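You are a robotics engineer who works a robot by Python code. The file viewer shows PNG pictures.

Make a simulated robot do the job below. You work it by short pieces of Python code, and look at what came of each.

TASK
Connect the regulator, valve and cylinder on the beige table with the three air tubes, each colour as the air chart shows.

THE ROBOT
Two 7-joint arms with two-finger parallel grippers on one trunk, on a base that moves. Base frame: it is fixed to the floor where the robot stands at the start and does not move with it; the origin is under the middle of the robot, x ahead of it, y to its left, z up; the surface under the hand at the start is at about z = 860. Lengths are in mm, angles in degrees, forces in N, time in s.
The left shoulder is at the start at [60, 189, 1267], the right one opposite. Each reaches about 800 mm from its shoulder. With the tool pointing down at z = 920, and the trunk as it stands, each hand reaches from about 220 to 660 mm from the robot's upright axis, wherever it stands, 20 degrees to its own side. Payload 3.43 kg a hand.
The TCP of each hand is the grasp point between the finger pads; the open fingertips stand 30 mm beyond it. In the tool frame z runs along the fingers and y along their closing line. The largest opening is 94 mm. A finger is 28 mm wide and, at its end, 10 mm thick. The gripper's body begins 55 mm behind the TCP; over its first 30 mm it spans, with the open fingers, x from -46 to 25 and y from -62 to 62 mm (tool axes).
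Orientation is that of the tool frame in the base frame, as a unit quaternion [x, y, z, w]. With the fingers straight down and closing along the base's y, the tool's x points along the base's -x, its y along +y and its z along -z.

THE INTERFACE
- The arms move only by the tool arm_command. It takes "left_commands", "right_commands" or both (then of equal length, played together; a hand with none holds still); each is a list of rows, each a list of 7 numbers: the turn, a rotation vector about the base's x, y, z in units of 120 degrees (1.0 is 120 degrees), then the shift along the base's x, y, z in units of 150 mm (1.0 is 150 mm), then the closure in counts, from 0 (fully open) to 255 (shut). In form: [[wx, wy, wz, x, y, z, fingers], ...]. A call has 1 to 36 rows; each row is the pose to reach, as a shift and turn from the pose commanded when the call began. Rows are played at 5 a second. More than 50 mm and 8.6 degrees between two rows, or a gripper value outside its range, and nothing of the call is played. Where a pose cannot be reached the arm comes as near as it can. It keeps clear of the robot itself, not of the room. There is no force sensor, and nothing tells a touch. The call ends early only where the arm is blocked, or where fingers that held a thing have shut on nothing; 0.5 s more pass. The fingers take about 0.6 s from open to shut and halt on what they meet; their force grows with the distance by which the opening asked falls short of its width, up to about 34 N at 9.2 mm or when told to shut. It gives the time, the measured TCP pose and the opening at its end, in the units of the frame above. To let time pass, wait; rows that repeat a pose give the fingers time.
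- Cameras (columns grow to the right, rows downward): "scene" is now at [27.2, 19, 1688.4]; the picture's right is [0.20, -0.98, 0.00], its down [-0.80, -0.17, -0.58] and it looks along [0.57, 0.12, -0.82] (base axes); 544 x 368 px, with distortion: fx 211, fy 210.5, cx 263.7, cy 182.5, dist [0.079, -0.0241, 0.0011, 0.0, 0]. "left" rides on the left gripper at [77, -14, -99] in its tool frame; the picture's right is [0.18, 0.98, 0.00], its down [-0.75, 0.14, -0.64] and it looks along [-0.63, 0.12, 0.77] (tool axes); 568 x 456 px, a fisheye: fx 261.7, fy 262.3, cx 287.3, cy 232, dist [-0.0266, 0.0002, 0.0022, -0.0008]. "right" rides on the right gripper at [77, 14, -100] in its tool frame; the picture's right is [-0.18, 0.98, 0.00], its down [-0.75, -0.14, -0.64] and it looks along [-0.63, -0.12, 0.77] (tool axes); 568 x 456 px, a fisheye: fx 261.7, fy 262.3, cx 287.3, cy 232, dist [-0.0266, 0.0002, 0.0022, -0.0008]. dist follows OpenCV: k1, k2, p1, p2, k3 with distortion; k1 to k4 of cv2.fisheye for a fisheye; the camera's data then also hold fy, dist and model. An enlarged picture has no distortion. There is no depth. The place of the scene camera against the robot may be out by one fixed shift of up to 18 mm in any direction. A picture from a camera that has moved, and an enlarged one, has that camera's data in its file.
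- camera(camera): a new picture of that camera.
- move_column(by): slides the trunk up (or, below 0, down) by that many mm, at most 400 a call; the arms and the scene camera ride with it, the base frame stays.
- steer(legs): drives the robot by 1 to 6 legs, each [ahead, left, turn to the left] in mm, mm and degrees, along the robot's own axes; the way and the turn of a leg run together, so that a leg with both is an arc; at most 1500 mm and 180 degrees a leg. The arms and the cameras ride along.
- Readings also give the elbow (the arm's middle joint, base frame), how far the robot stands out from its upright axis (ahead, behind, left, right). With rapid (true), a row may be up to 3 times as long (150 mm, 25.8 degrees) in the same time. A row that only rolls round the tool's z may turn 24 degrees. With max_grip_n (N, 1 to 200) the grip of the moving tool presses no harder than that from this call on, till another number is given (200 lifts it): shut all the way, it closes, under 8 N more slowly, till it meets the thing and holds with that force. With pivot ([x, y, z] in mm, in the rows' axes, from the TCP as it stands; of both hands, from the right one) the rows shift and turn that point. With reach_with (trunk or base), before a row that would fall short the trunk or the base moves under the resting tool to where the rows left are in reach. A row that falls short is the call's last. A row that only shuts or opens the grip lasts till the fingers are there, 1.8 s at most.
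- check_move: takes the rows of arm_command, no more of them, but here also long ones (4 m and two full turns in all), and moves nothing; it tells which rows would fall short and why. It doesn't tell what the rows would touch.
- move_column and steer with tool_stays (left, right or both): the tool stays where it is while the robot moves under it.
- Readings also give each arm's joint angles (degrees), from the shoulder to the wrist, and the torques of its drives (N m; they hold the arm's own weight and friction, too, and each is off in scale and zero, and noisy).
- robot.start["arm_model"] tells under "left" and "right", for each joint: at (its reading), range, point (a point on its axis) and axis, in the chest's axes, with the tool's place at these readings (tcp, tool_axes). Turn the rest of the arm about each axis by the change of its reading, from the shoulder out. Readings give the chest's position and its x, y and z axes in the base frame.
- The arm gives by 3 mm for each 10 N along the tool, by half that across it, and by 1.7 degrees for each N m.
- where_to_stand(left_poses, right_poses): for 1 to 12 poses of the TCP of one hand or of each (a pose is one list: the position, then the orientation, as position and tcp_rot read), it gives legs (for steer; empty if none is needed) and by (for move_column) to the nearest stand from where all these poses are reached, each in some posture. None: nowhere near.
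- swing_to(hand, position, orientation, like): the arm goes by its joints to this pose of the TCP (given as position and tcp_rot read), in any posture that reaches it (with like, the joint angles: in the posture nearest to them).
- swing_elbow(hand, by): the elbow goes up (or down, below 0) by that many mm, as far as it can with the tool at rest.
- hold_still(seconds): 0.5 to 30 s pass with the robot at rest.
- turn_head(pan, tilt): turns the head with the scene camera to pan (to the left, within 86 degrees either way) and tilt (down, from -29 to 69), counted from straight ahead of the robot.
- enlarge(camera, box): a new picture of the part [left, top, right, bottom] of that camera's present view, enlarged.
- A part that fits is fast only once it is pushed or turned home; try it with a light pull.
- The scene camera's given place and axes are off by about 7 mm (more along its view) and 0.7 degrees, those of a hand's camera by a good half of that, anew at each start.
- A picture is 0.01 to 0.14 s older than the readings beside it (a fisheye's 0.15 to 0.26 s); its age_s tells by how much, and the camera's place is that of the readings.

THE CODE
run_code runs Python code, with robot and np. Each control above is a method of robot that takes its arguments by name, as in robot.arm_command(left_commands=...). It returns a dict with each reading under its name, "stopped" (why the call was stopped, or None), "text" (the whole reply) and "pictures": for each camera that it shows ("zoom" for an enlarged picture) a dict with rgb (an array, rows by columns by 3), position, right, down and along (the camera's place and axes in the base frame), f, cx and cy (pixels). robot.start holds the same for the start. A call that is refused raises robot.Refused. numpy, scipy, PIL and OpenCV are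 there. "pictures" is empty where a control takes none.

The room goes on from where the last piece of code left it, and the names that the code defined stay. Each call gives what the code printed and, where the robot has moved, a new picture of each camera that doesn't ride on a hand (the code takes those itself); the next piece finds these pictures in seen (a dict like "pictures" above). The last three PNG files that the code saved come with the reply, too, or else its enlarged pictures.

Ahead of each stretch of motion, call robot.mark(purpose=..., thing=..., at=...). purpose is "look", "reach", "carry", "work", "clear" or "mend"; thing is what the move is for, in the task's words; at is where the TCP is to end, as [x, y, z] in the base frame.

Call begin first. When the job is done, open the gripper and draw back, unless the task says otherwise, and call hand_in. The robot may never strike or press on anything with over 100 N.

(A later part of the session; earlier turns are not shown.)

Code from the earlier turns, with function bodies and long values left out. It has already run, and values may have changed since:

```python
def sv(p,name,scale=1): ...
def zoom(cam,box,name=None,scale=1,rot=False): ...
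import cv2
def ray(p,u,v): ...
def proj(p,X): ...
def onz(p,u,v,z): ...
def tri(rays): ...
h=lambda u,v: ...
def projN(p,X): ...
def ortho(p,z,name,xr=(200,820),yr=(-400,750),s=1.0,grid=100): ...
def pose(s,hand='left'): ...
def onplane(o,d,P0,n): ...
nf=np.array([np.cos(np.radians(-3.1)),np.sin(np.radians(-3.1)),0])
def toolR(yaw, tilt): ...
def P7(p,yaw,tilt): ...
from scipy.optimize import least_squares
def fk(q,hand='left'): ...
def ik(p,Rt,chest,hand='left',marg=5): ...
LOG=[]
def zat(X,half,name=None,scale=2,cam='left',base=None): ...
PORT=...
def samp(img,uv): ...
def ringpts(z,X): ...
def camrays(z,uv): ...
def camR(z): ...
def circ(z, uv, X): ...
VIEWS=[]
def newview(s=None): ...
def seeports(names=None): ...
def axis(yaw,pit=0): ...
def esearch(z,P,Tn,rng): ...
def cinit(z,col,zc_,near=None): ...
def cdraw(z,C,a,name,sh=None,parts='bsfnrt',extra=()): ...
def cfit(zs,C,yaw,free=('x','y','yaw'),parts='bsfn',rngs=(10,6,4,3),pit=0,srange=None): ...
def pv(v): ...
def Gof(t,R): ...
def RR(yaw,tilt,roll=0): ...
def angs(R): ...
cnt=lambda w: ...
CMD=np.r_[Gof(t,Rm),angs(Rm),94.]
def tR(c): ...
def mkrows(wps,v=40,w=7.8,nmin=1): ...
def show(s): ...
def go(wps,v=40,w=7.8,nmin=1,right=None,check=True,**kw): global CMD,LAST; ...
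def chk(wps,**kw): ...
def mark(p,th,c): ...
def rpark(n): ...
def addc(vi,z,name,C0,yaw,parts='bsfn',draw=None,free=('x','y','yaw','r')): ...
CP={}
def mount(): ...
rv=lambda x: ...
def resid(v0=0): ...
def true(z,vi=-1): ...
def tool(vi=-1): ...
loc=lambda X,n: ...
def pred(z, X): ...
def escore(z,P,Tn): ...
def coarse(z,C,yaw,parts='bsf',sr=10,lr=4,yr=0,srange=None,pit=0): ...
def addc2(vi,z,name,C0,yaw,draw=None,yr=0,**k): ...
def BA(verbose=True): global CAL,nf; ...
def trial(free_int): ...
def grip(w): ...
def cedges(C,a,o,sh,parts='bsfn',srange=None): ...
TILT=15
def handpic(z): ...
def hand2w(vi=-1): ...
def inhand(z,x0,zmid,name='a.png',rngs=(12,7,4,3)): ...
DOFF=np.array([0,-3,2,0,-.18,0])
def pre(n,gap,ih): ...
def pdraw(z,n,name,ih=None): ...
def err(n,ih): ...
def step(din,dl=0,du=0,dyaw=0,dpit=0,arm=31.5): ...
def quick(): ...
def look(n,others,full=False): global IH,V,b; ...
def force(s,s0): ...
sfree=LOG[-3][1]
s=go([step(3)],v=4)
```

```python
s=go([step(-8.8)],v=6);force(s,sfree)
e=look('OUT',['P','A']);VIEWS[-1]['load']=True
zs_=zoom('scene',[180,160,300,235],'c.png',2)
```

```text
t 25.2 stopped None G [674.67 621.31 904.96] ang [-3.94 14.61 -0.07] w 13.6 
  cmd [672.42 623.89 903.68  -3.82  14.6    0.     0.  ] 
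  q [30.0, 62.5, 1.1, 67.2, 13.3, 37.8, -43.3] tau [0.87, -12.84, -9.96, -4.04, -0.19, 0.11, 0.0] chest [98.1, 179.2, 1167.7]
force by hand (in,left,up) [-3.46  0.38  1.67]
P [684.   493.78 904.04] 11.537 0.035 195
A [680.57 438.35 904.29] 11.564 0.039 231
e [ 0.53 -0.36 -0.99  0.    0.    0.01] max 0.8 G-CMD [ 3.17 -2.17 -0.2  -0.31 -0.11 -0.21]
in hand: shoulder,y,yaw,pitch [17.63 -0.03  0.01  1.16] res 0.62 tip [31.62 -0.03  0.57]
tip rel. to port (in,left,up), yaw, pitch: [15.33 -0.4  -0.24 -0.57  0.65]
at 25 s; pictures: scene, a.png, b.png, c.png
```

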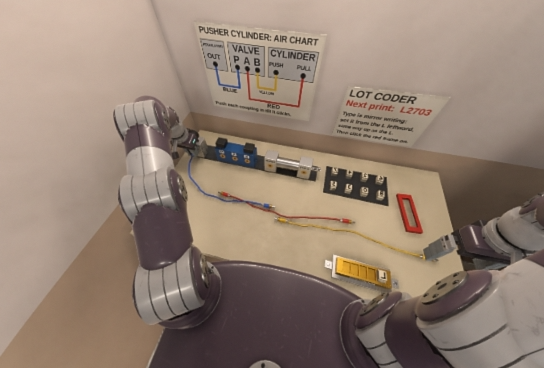

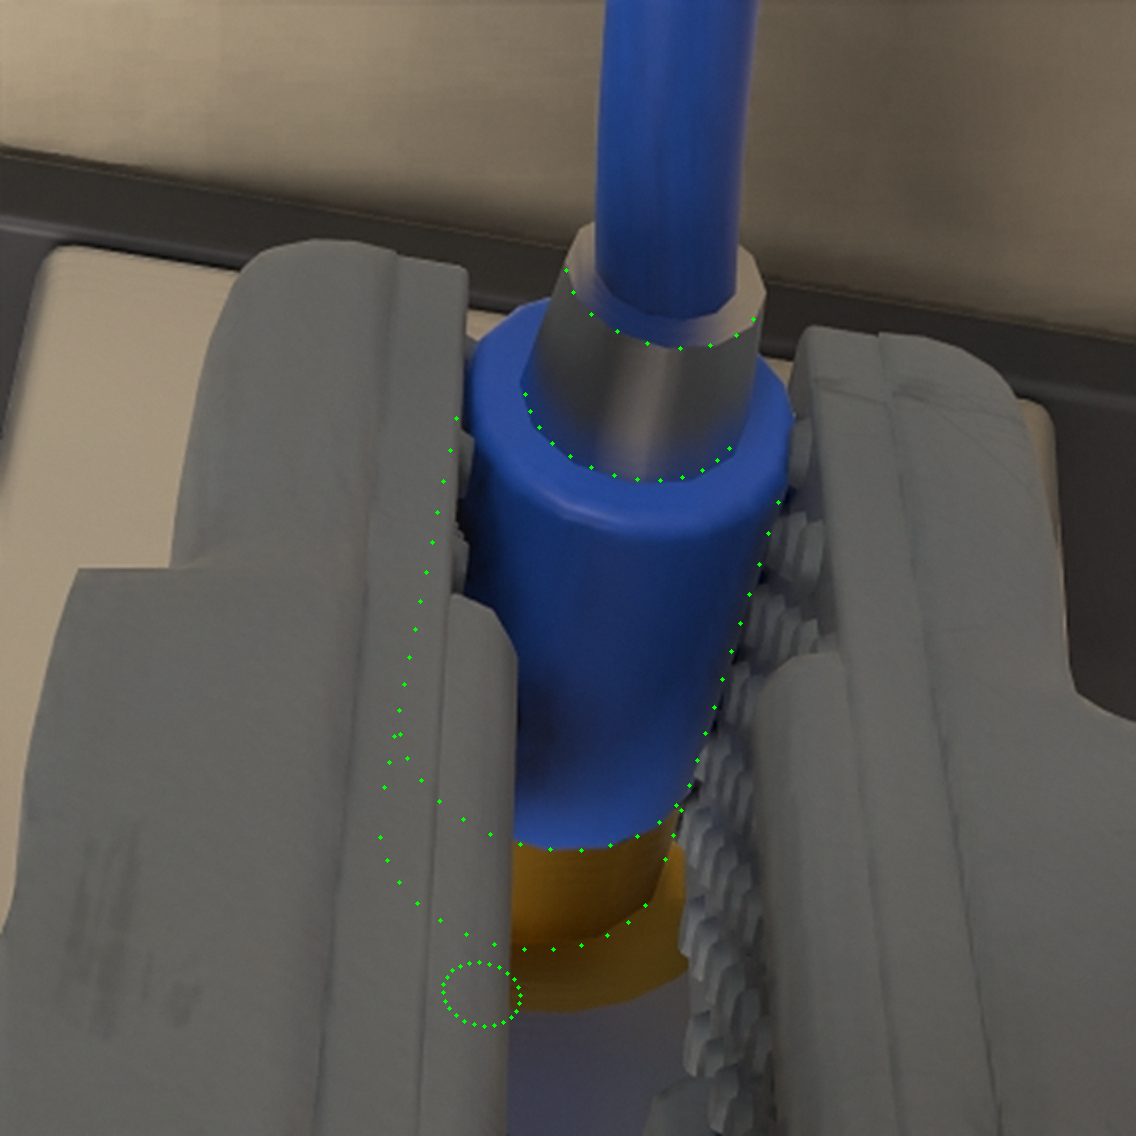

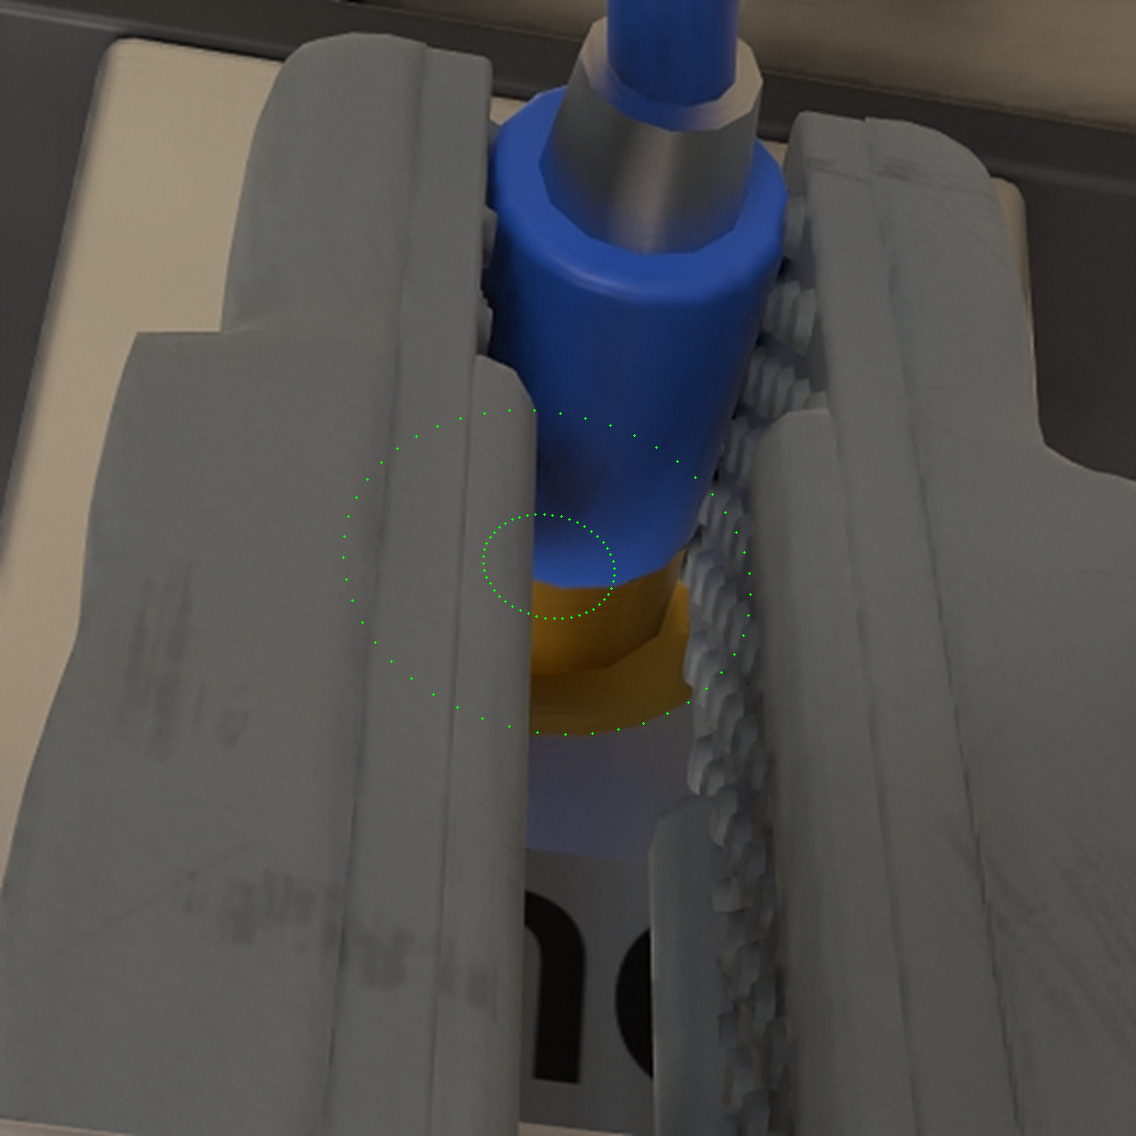

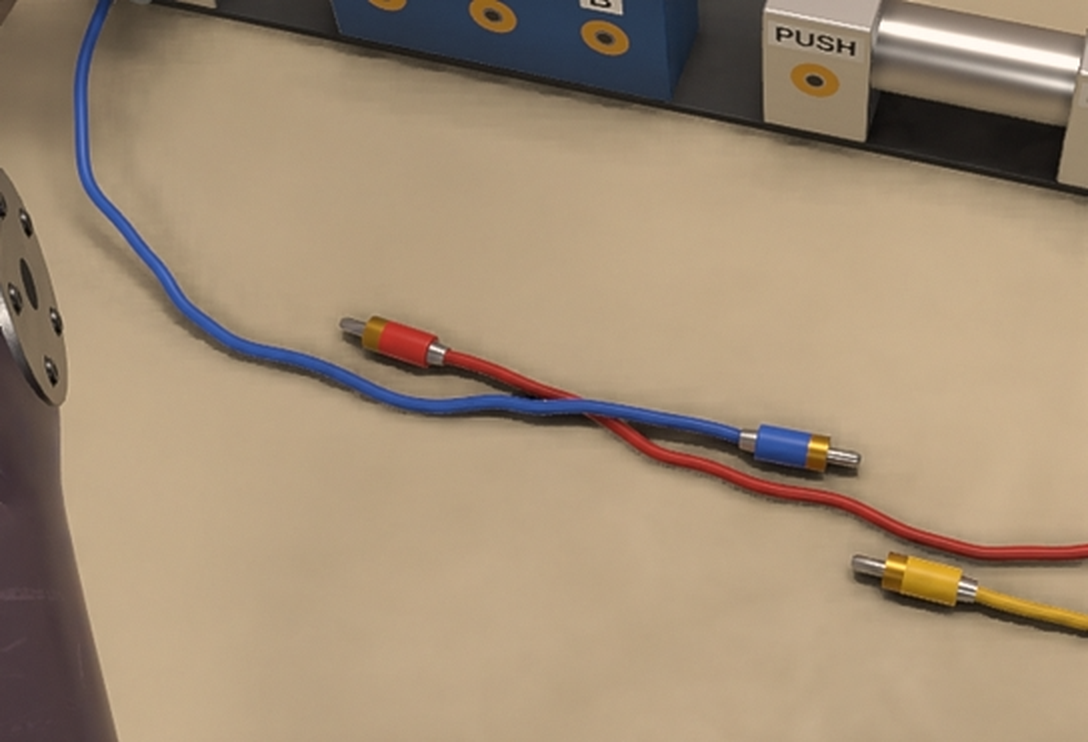

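```python
s=go([step(-2.2)],v=6);force(s,sfree)
e=look('OUT',['P','A']);VIEWS[-1]['load']=True
# scene camera correction from known points
def scenecal():
    global SC
    bs=robot.camera(camera='scene')['pictures']['scene'];ob=[]
    for n in PORT:
        z=zat(PORT[n]+[10,0,0],22,cam='scene',base=bs)
        z2=dict(z);z2['rgb']=cv2.resize(z['rgb'],None,fx=2,fy=2,interpolation=cv2.INTER_CUBIC);z2['f']*=2;z2['cx']=z['cx']*2+.5;z2['cy']=z['cy']*2+.5
        uv=ringpts(z2,PORT[n])
        if uv is None:continue
        d,k,C,rr,sd=circ(z2,uv,PORT[n]);print(n,C-PORT[n],rr,sd)
        if sd<.2 and abs(C[1]-PORT[n][1])<20:ob.append((d,PORT[n]))
    for n,col,y in(('redL','red',87),('yelL','yel',86)):
        z=zat(CP[n]+[15,-10,0],14,cam='scene',base=bs);C,y=coarse(z,cinit(z,col,866.7)+axis(y)*17,y,parts='bsfn');g=cfit([z],C,y,rngs=(4,3));print(n,g['C']-CP[n],g['yaw'])
        d=g['C']-z['position'];ob.append((camR(z).T@d/np.linalg.norm(d),CP[n]))
    def f(e):
        R=rv(e[3:])@camR(bs);o=bs['position']+e[:3];r=[e[:3]/12,e[3:]/.7]
        for d,X in ob:c=R.T@(X-o);r.append((c/np.linalg.norm(c)-d)/.0005)
        return np.concatenate(r)
    r=least_squares(f,np.zeros(6));print(r.x,abs(r.fun).max());SC=(bs['position']+r.x[:3],rv(r.x[3:])@camR(bs))
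def strue(z):
    q=dict(z);q.update(position=SC[0],right=SC[1][:,0],down=SC[1][:,1],along=SC[1][:,2]);return q
scenecal()
def sfind(uv_rear,uv_tip,zsrc,name='c.png'):
    q=strue(zsrc);a_,b_=onz(q,*h(*uv_rear),CAL['zc']),onz(q,*h(*uv_tip),CAL['zc']);y=np.degrees(np.arctan2(*(b_-a_)[1::-1]));C=b_-axis(y)*14
    bs=strue(robot.camera(camera='scene')['pictures']['scene']);z=strue(zat(C-axis(y)*10,14,cam='scene',base=bs))
    C,y=coarse(z,C,y,parts='bsfn',sr=3,lr=2,yr=3);g=cfit([z],C,y,rngs=(4,3));cdraw(z,g['C'],axis(g['yaw']),name);print(g['C'],g['yaw'],g['res']);return g['C'],g['yaw']
Cb,yb=sfind((742,439),(860,460),zs_)
```

```text
t 25.9 stopped None G [672.27 621.1  904.08] ang [-3.94 14.84 -0.07] w 13.6 
  cmd [670.23 624.03 903.68  -3.82  14.6    0.     0.  ] 
  q [30.2, 61.5, 1.6, 68.5, 14.0, 36.6, -44.1] tau [2.15, -12.19, -8.58, -2.14, -0.96, 1.48, 0.0] chest [99.9, 179.6, 1166.8]
force by hand (in,left,up) [-11.52  -0.74   4.  ]
P [684.   493.83 903.15] 11.514 0.044 194
A [680.59 438.78 903.57] 11.526 0.053 230
e [ 0.28 -0.16  0.04  0.   -0.   -0.01] max 0.5 G-CMD [ 4.32 -2.36 -0.51 -0.19  0.25 -0.18]
in hand: shoulder,y,yaw,pitch [17.61  0.    0.08  1.15] res 0.44 tip [31.6   0.05  0.56]
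tip rel. to port (in,left,up), yaw, pitch: [14.27 -0.38 -0.36 -0.38  0.99]
OUT [  -8.46 -136.62   21.77] 11.202507109194588 0.041062885795096725
P [ -0.73 -11.85  21.69] 11.211128870410947 0.046974183891772506
A [ -0.66 -10.72  22.  ] 11.214248453744027 0.03981498391246756
B [-0.58 -9.43 22.11] 11.213022594163208 0.041115632550521884
PUSH [-0.44 -7.16 22.54] 11.09276217835174 0.05533749151487306
PULL [-0.28 -4.47 22.74] 11.13870857118357 0.0580067059077547
redL [26.16 -3.21 -0.  ] 81.36204985189993
yelL [14.48 -4.63 -0.  ] 85.42370266170984
[-22.11   9.14  -7.22  -0.48  -0.54   0.17] 12.845105678612217
[499.96 248.82 866.7 ] -90.97271765898681 0.34069593104396423
at 26 s; pictures: scene, a.png, b.png, c.png
```

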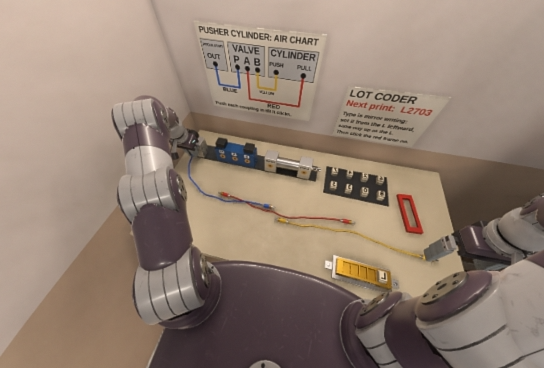

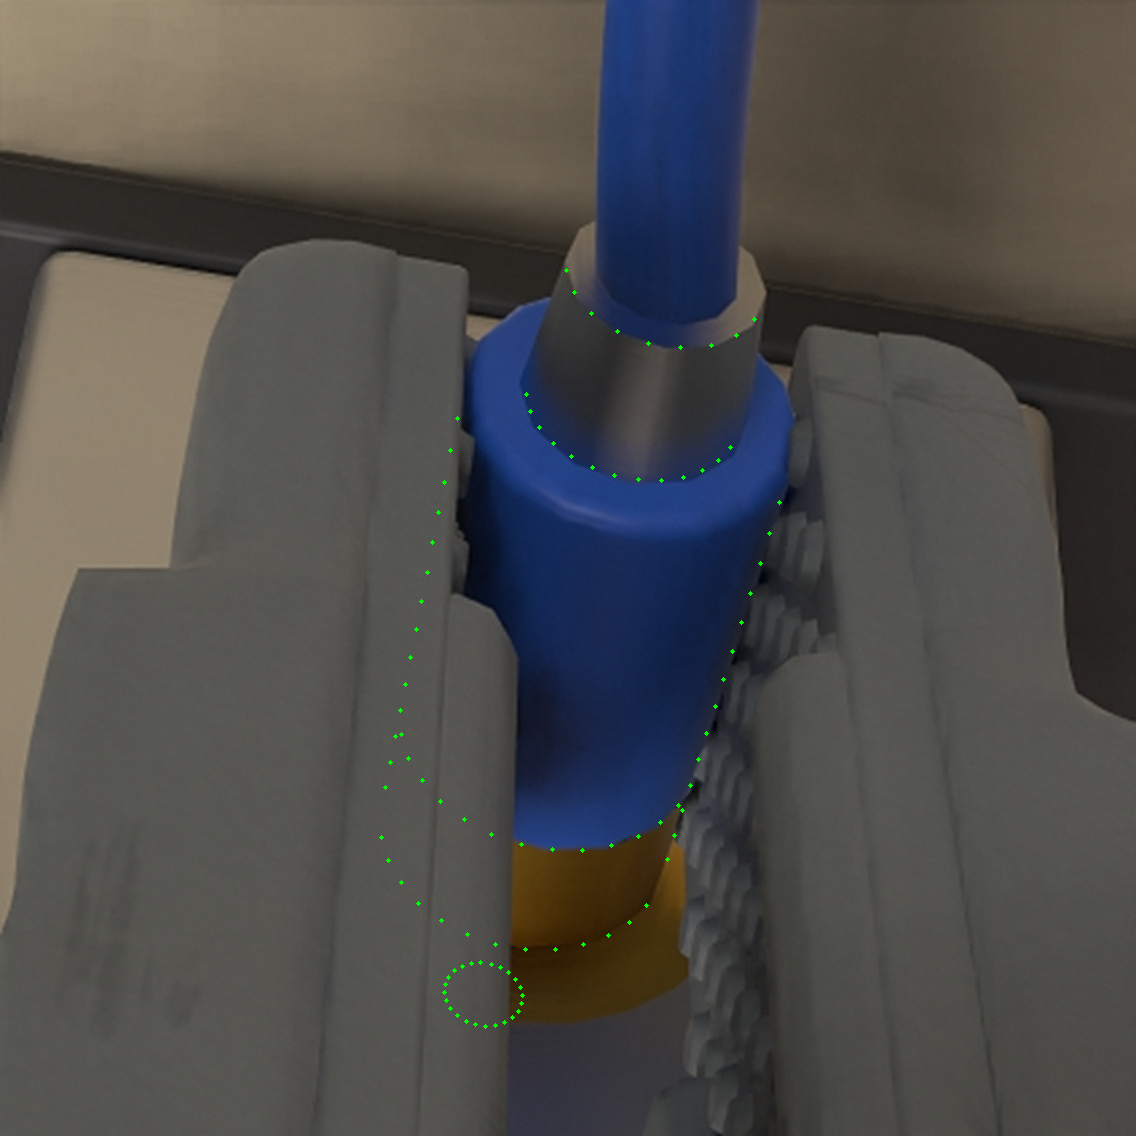

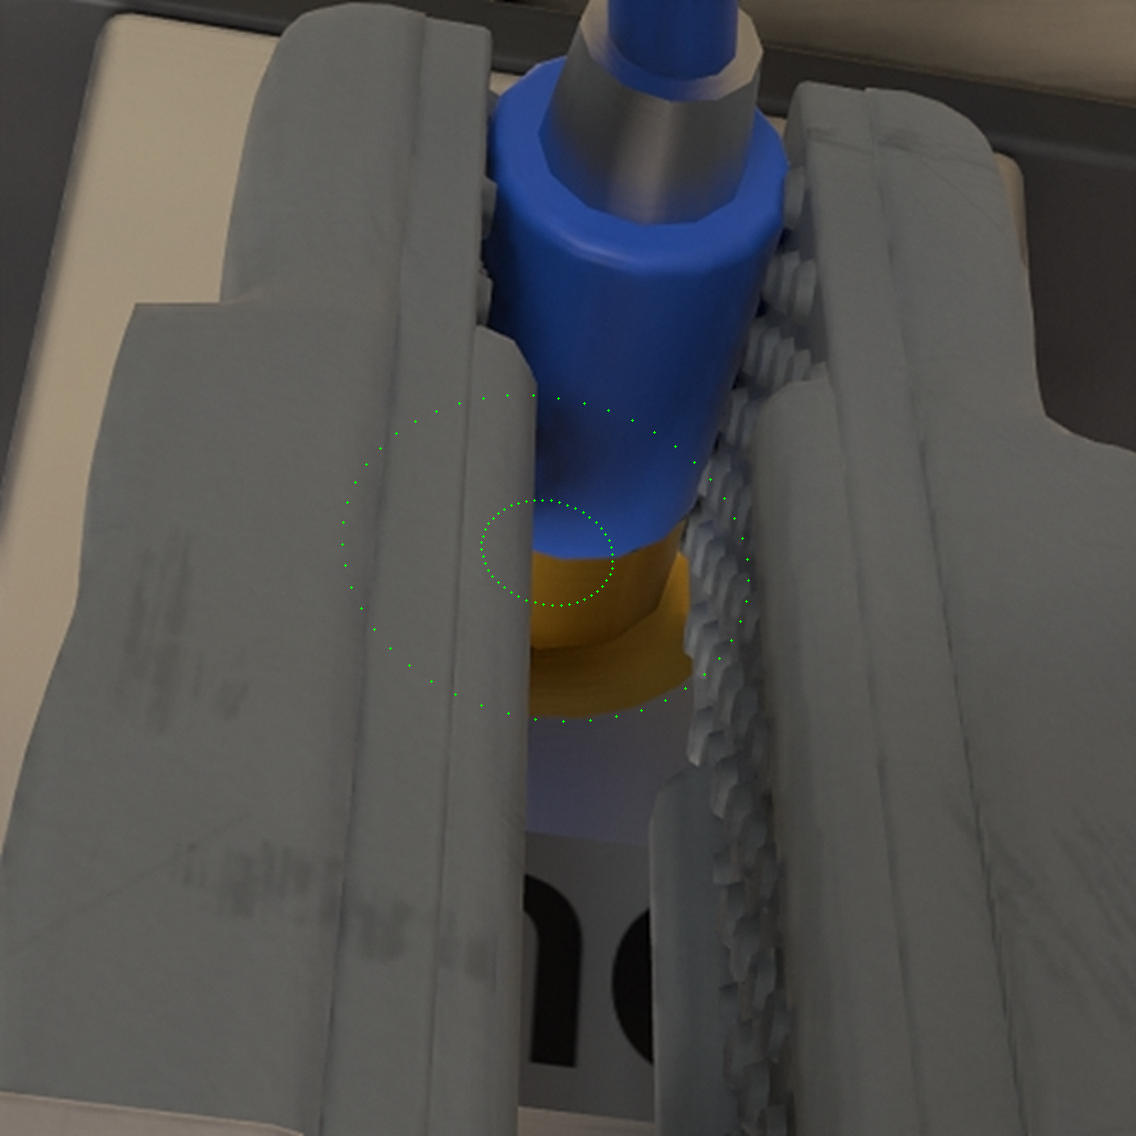

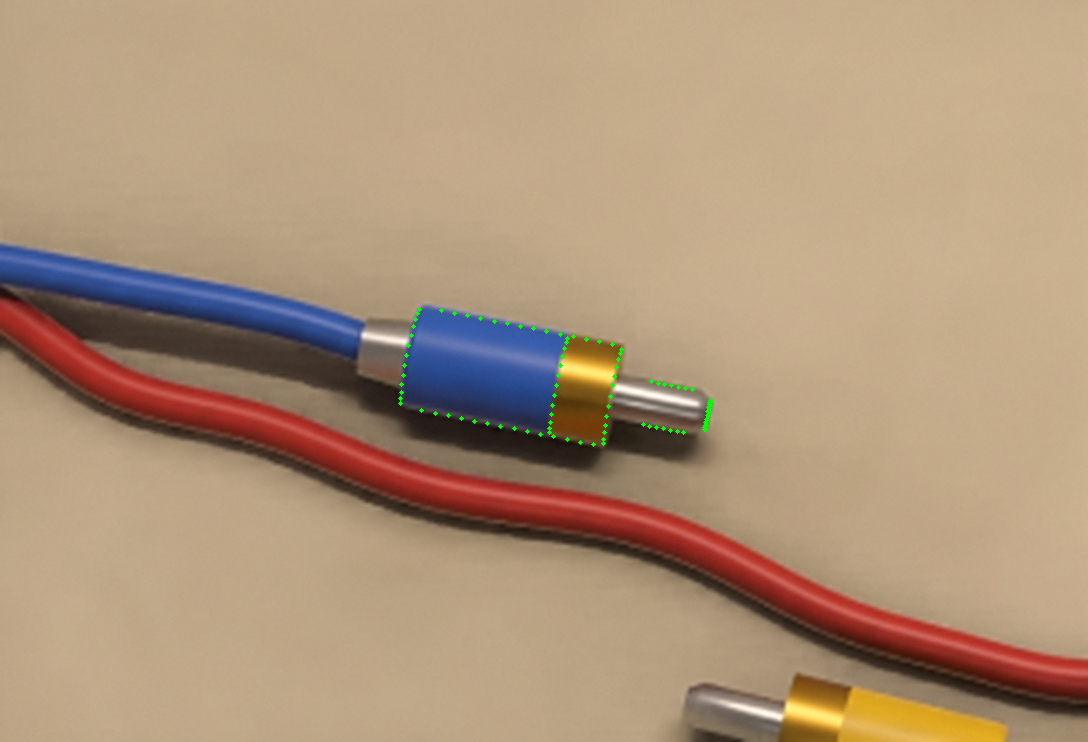

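```python
def scenecal(cps=(('yelL','yel',86),),ports=('P','A','B','PUSH','PULL')):
    global SC
    bs=robot.camera(camera='scene')['pictures']['scene'];ob=[]
    for n in ports:
        z=zat(PORT[n]+[0,-8,22],22,cam='scene',base=bs)
        z2=dict(z);z2['rgb']=cv2.resize(z['rgb'],None,fx=2,fy=2,interpolation=cv2.INTER_CUBIC);z2['f']*=2;z2['cx']=z['cx']*2+.5;z2['cy']=z['cy']*2+.5
        uv=ringpts(z2,PORT[n]+[0,-8,22])
        if uv is None:continue
        d,k,C,rr,sd=circ(z2,uv,PORT[n])
        if sd<.2 and abs(C[1]-PORT[n][1])<20:ob.append((d,PORT[n]))
    for n,col,y in cps:
        z=zat(CP[n]+[15,-10,0],14,cam='scene',base=bs);C,y=coarse(z,cinit(z,col,866.7)+axis(y)*17,y,parts='bsfn');g=cfit([z],C,y,rngs=(4,3))
        d=g['C']-z['position'];ob.append((camR(z).T@d/np.linalg.norm(d),CP[n]))
    def f(e):
        R=rv(e[3:])@camR(bs);o=bs['position']+e[:3];r=[e[:3]/12,e[3:]/.7]
        for d,X in ob:c=R.T@(X-o);r.append((c/np.linalg.norm(c)-d)/.0005)
        return np.concatenate(r)
    r=least_squares(f,np.zeros(6));print(r.x,abs(r.fun).max());SC=(bs['position']+r.x[:3],rv(r.x[3:])@camR(bs))
scenecal();Cb,yb=sfind((742,439),(860,460),zs_)
def release(thing,w=28):
    c=CMD.copy();c[6]=w;mark('clear',thing,c);return go([c])
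release('blue air tube at OUT')
up=step(-12,0,35);up[6]=28
E=np.r_[Cb[:2]+axis(yb)[:2]*12,905,yb,15,0,20]
W=[up,[590,480,965,-40,15,0,24],E];chk(W)
mark('reach','blue air tube, second coupling',E)
s=go(W)
b=newview(s);sv(b,'l.png',2);seeports();V=VIEWS[-1]['z']
V['c']=zat(Cb-axis(yb)*8,60,'a.png',base=b)
```

```text
[-6.27 -1.73 -5.82  0.42  0.35  0.24] 0.5994257325363946
[502.41 249.23 866.7 ] -91.35776295327572 0.26727179732240075
t 26.9 stopped None G [668.3  623.46 905.02] ang [-3.95 14.26 -0.2 ] w 27.8 
  cmd [670.23 624.03 903.68  -3.82  14.6    0.    28.  ] 
  q [30.2, 61.7, 1.5, 68.3, 13.4, 37.4, -43.6] tau [-0.33, -12.97, -9.92, -4.22, 0.17, -0.31, -0.03] chest [97.0, 178.9, 1166.4]
15 every row is in reach
t 30.4 stopped None G [501.65 233.51 905.16] ang [-91.23  14.62  -0.01] w 21.6 
  cmd [502.13 237.23 905.   -91.36  15.     0.    20.  ] 
  q [-11.7, 30.9, 22.2, 107.4, 41.4, 21.8, -118.2] tau [-0.32, -8.61, -7.79, -2.68, 0.17, 0.22, 0.03] chest [96.8, 177.7, 1169.5]
PUSH [671.   283.94 902.42] 11.512 0.041 216
PULL [662.29 143.2  900.89] 11.544 0.044 279
at 30 s; pictures: scene, c.png, l.png, a.png
```

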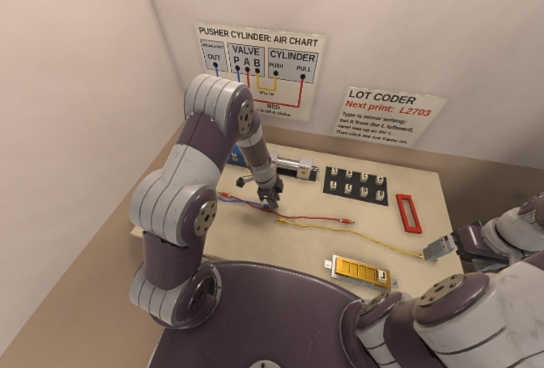

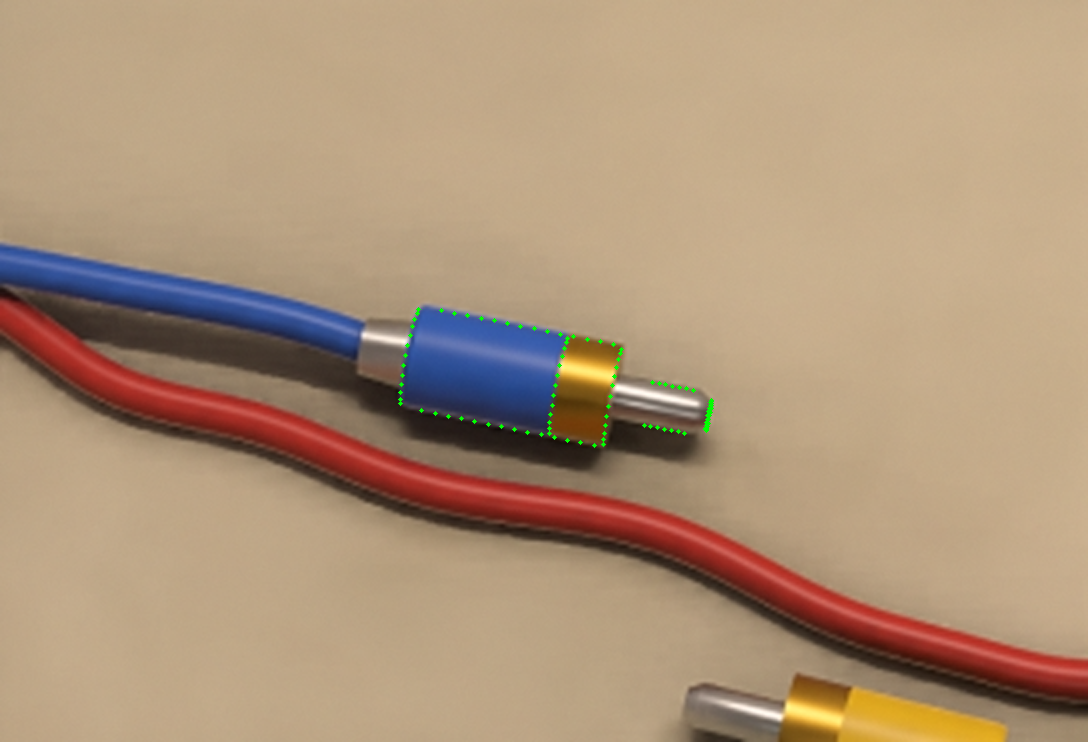

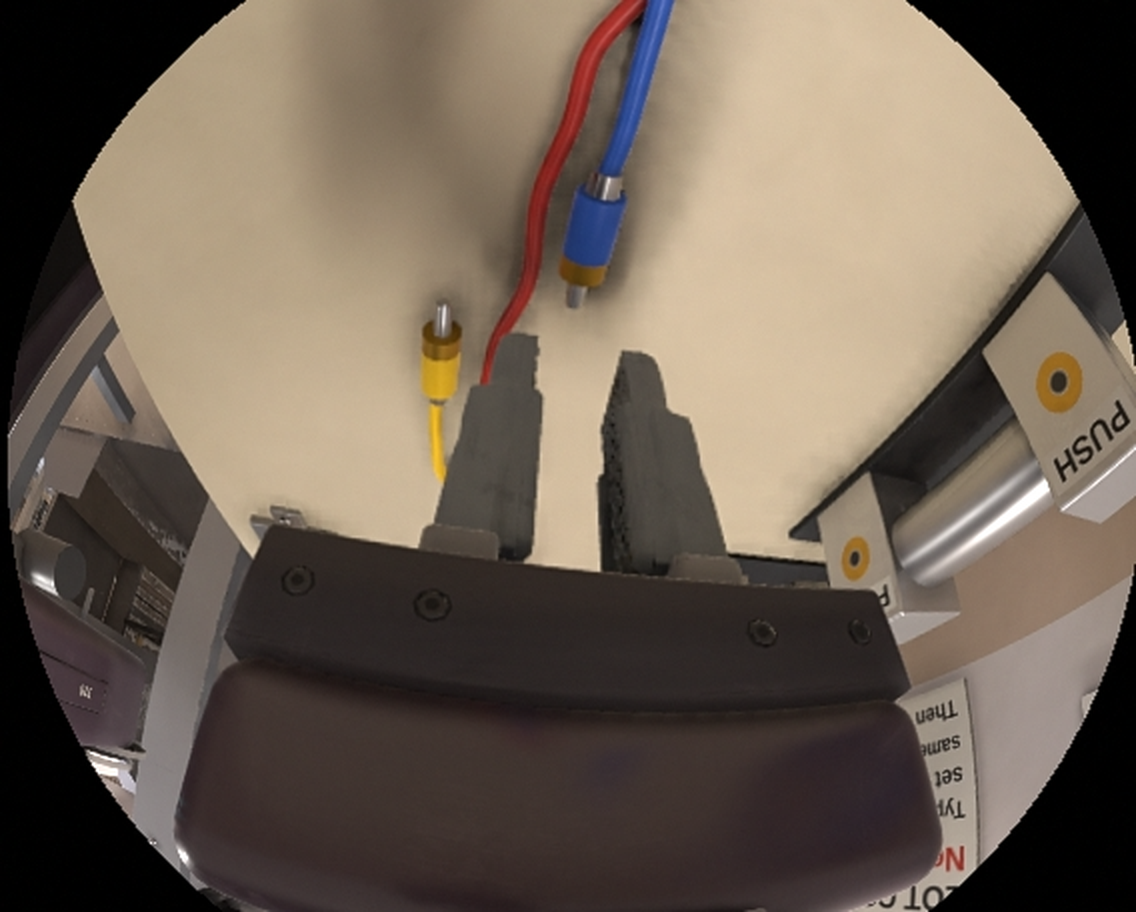

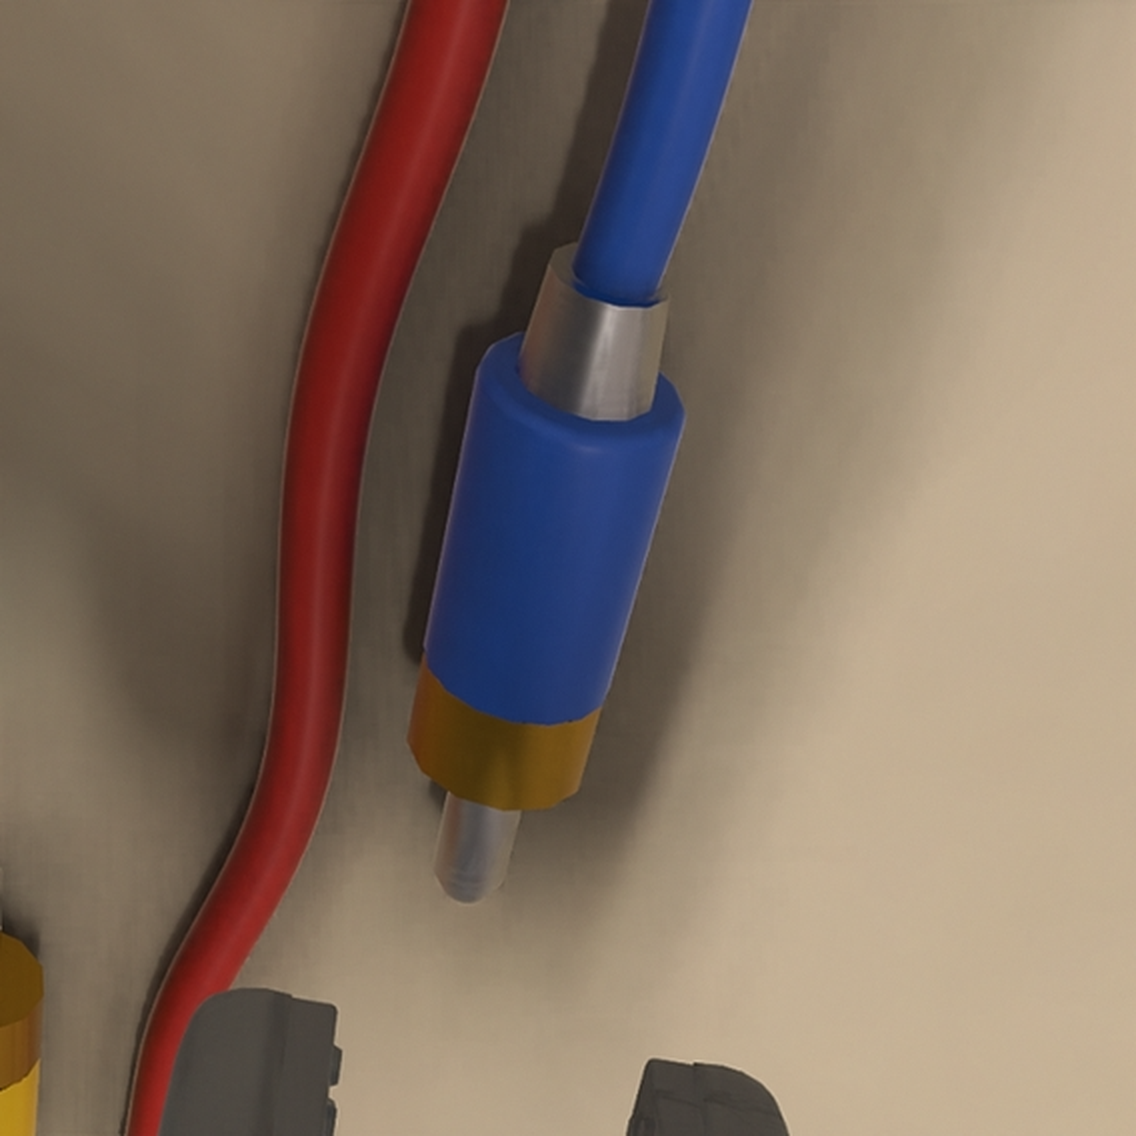

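```python
vi=len(VIEWS)-1
g=addc2(vi,V['c'],'blueR',pred(V['c'],Cb),yb,draw='a.png')
V['yelL']=zat(CP['yelL'],45,base=b);addc2(vi,V['yelL'],'yelL',pred(V['yelL'],CP['yelL']),86,draw='b.png')
BA();resid(vi)
def cpose(z,C,y,name='a.png'):
    q=true(z);g=cfit([q],np.r_[C[:2],CAL['zc']],y,parts='bsfF',rngs=(8,5,3));g2=cfit([q],g['C'],g['yaw'],free=('x','y','yaw','pit'),parts='bsfF',rngs=(6,4,3))
    cdraw(q,g['C'],axis(g['yaw']),name,parts='bsfFt');print('coupling',g['C'],round(g['yaw'],2),'res',round(g['res'],2),'pitch if free',round(g2['pit'],2));return g['C'],g['yaw']
Cb,yb=cpose(V['c'],CP['blueR'],g['yaw'])
for uv in[(456,0),(405,170),(345,350),(320,500),(313,650),(298,780),(255,890),(200,980),(150,1100)]:
    X=onz(true(V['c']),*h(*uv),CAL['zc']-4.4)-Cb;print(round(X@axis(yb),1),round(X@axis(yb+90),1))
```

```text
{'x': 499.84, 'y': 247.28, 'z': 865.95, 'yaw': -91.92, 'pit': 0.0, 'r': 7.53, 'lb': 7.96, 'L': 29.94, 'rn': 3.14, 'ln': 13.9, 'rf1': 4.71, 'rf2': 4.16, 'lf': 7.02, 'res': 0.48}
{'x': 454.51, 'y': 214.72, 'z': 866.06, 'yaw': 86.27, 'pit': 0.0, 'r': 7.37, 'lb': 7.96, 'L': 29.94, 'rn': 3.14, 'ln': 13.9, 'rf1': 4.71, 'rf2': 4.16, 'lf': 7.02, 'res': 0.45}
rms 0.38 max 3.2 x0,ang,zp,rr,zc,rc [680.53  -3.55 904.5   11.46 867.13   7.41] e [-0.13  1.33 -0.23 -0.07 -0.01  0.04]
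[  0.76   0.01  -0.79  -0.4    0.16   0.22 680.53  -3.55 904.5   11.46 867.13   7.41   0.06  -0.38  -0.14  13.85   0.73]
[0.47 0.89 0.79 0.07 0.1  0.09 0.48 0.13 1.15 0.02 1.17 0.04 0.65 0.45 0.94 0.16 0.2 ]
{'OUT': array([692.02, 620.12, 904.5 ]), 'P': array([684.27, 495.35, 904.5 ]), 'A': array([680.86, 440.44, 904.5 ]), 'B': array([677.46, 385.56, 904.5 ]), 'PUSH': array([671.26, 285.74, 904.5 ]), 'PULL': array([662.59, 146.02, 904.5 ]), 'redL': array([512.95, 456.12, 867.13]), 'yelL': array([456.05, 215.9 , 867.13]), 'blueL': array([568.16, 539.42, 867.13]), 'blueR': array([501.3 , 248.5 , 867.13])}
[[ 0.96 -0.45 -0.06 -0.   -0.01  0.  ]
 [ 1.35 -0.24 -0.02  0.02 -0.01 -0.04]
 [ 0.95 -0.97 -1.66 -0.03  0.01 -0.04]
 [ 1.11 -0.73 -0.85 -0.01 -0.    0.04]
 [ 1.03 -0.33  0.28  0.01 -0.01 -0.07]
 [-0.13  1.33 -0.23 -0.07 -0.01  0.04]]
mount [ 77.38 -15.5  -98.11] [ 78.01 -14.85 -98.73]
G [502.3  234.52 906.11] [-91.21  14.55  -0.08] G-CMD [ 0.17 -2.71  1.11  0.14 -0.45 -0.08]
13 PUSH 216 [-0.06 -0.13  0.06] 11.456
13 PULL 280 [ 0.1   0.19 -0.1 ] 11.465
13 blueR 169 [ 0. -0. -0.] 7.52
13 yelL 192 [-0.01 -0.03 -0.01] 7.361
coupling [501.27 248.37 867.13] -92.02 res 0.46 pitch if free -0.81
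-48.4 -12.8
-38.5 -14.4
-26.5 -16.7
-15.4 -17.1
-3.1 -16.0
9.2 -15.8
21.6 -18.3
33.2 -22.4
50.1 -26.2
at 30 s; pictures: b.png, a.png
```

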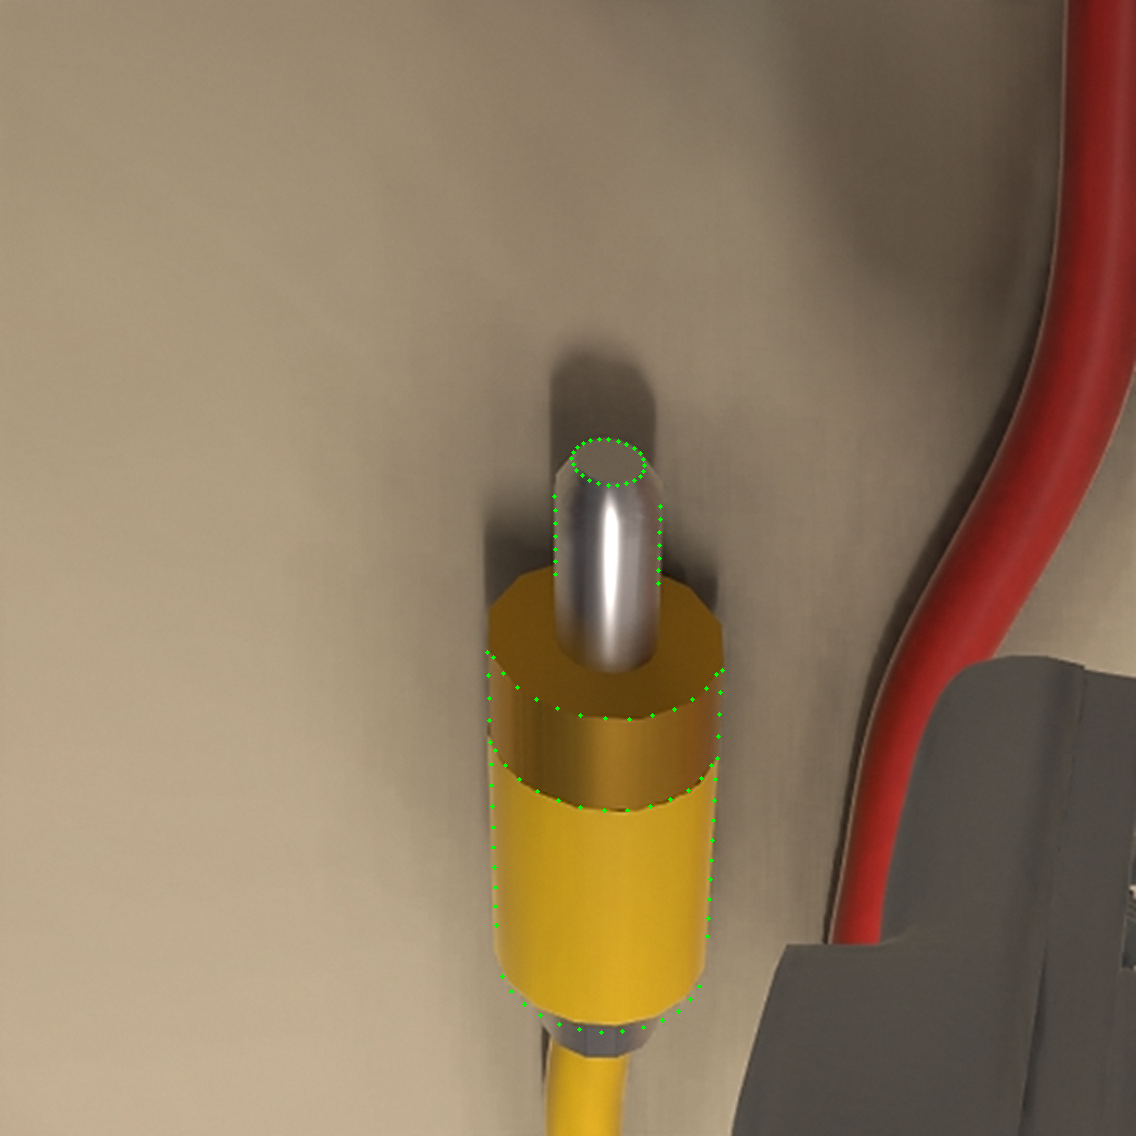

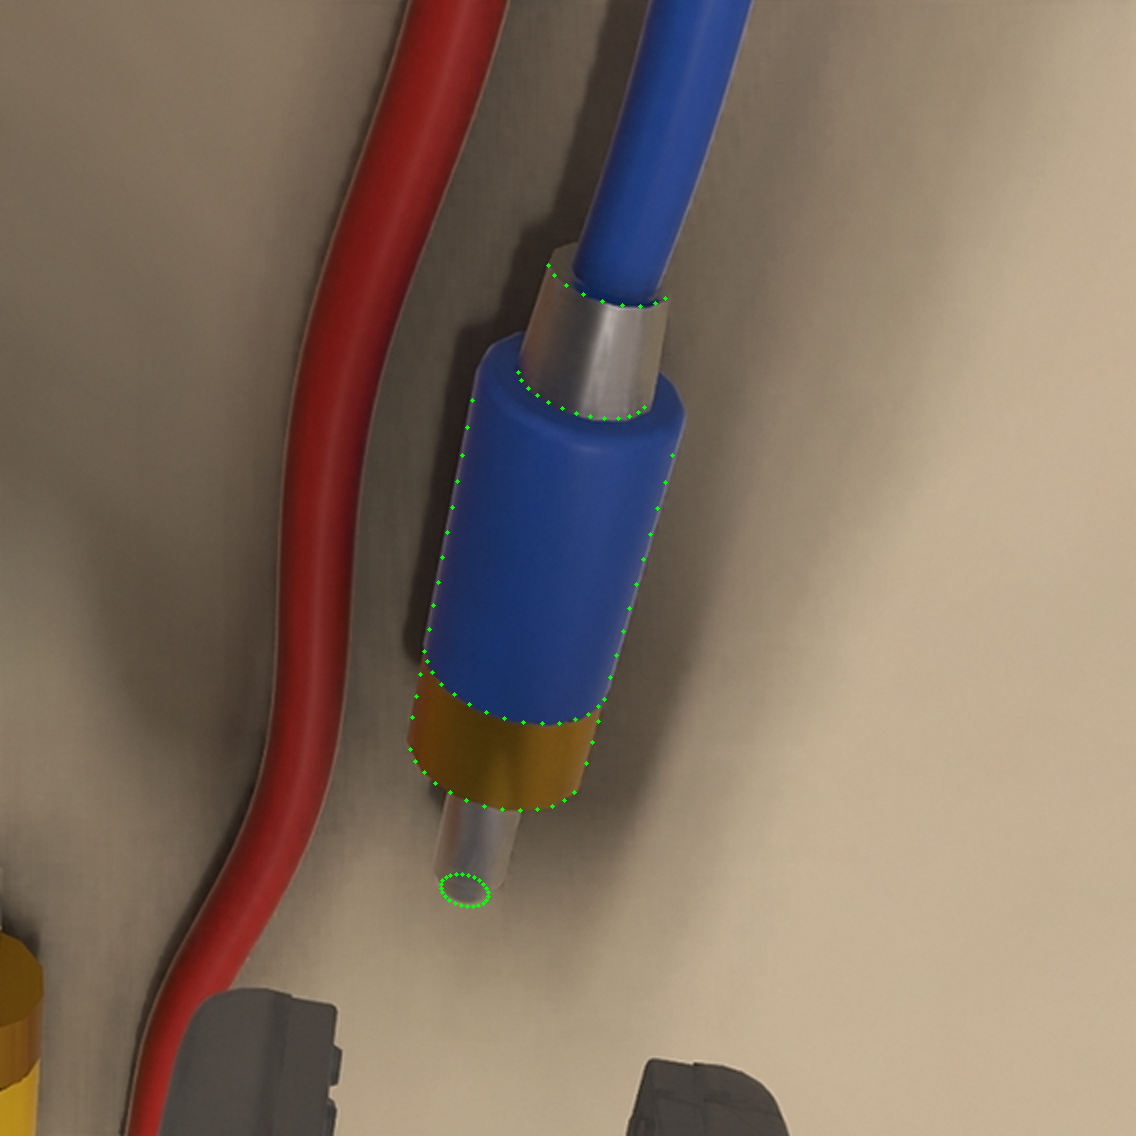

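```python
def gpose(C,y,s_=-18,l=0,dz=.6,w=24,off=None):
    G=np.r_[C[:2],CAL['zc']+dz]+axis(y)*s_+axis(y+90)*l
    return np.r_[np.r_[G,y,TILT,0]-(DOFF if off is None else off),w]
def curoff():
    t,R=tool();return np.r_[Gof(t,R),angs(R)]-CMD[:6]
off=np.array([.1,-2.8,1.8,.1,-.3,0])
W=[gpose(Cb,yb,30,9.5,14,21.6,off),gpose(Cb,yb,30,9,.9,21.6,off),gpose(Cb,yb,22,0,.9,21.6,off),gpose(Cb,yb,-18,0,.8,21.6,off)]
for w_ in W:w_[6]=20
mark('reach','blue air tube, second coupling',W[-1])
s=go(W,v=11)
b=newview(s);sv(b,'l.png',2);seeports();V=VIEWS[-1]['z'];quick()
V['c']=zat(Cb-axis(yb)*8,60,'a.png',base=b)
```

```text
t 32.9 stopped None G [501.25 265.75 867.73] ang [-92.2   15.2    0.05] w 18.7 
  cmd [501.8  269.16 866.13 -92.12  15.3    0.    20.  ] 
  q [-6.1, 35.1, 26.6, 103.8, 49.9, 20.0, -133.7] tau [-0.85, -8.97, -7.62, -1.58, 0.04, 0.12, 0.0] chest [97.0, 178.7, 1169.7]
PUSH [671.41 288.15 902.93] 11.484 0.035 209
PULL not seen
e [-0.86 -2.81 -0.5  -0.01  0.01 -0.04] max 2.2 G-CMD [ 0.25 -6.04  1.25 -0.19  0.08 -0.03]
at 33 s; pictures: scene, l.png, a.png
```

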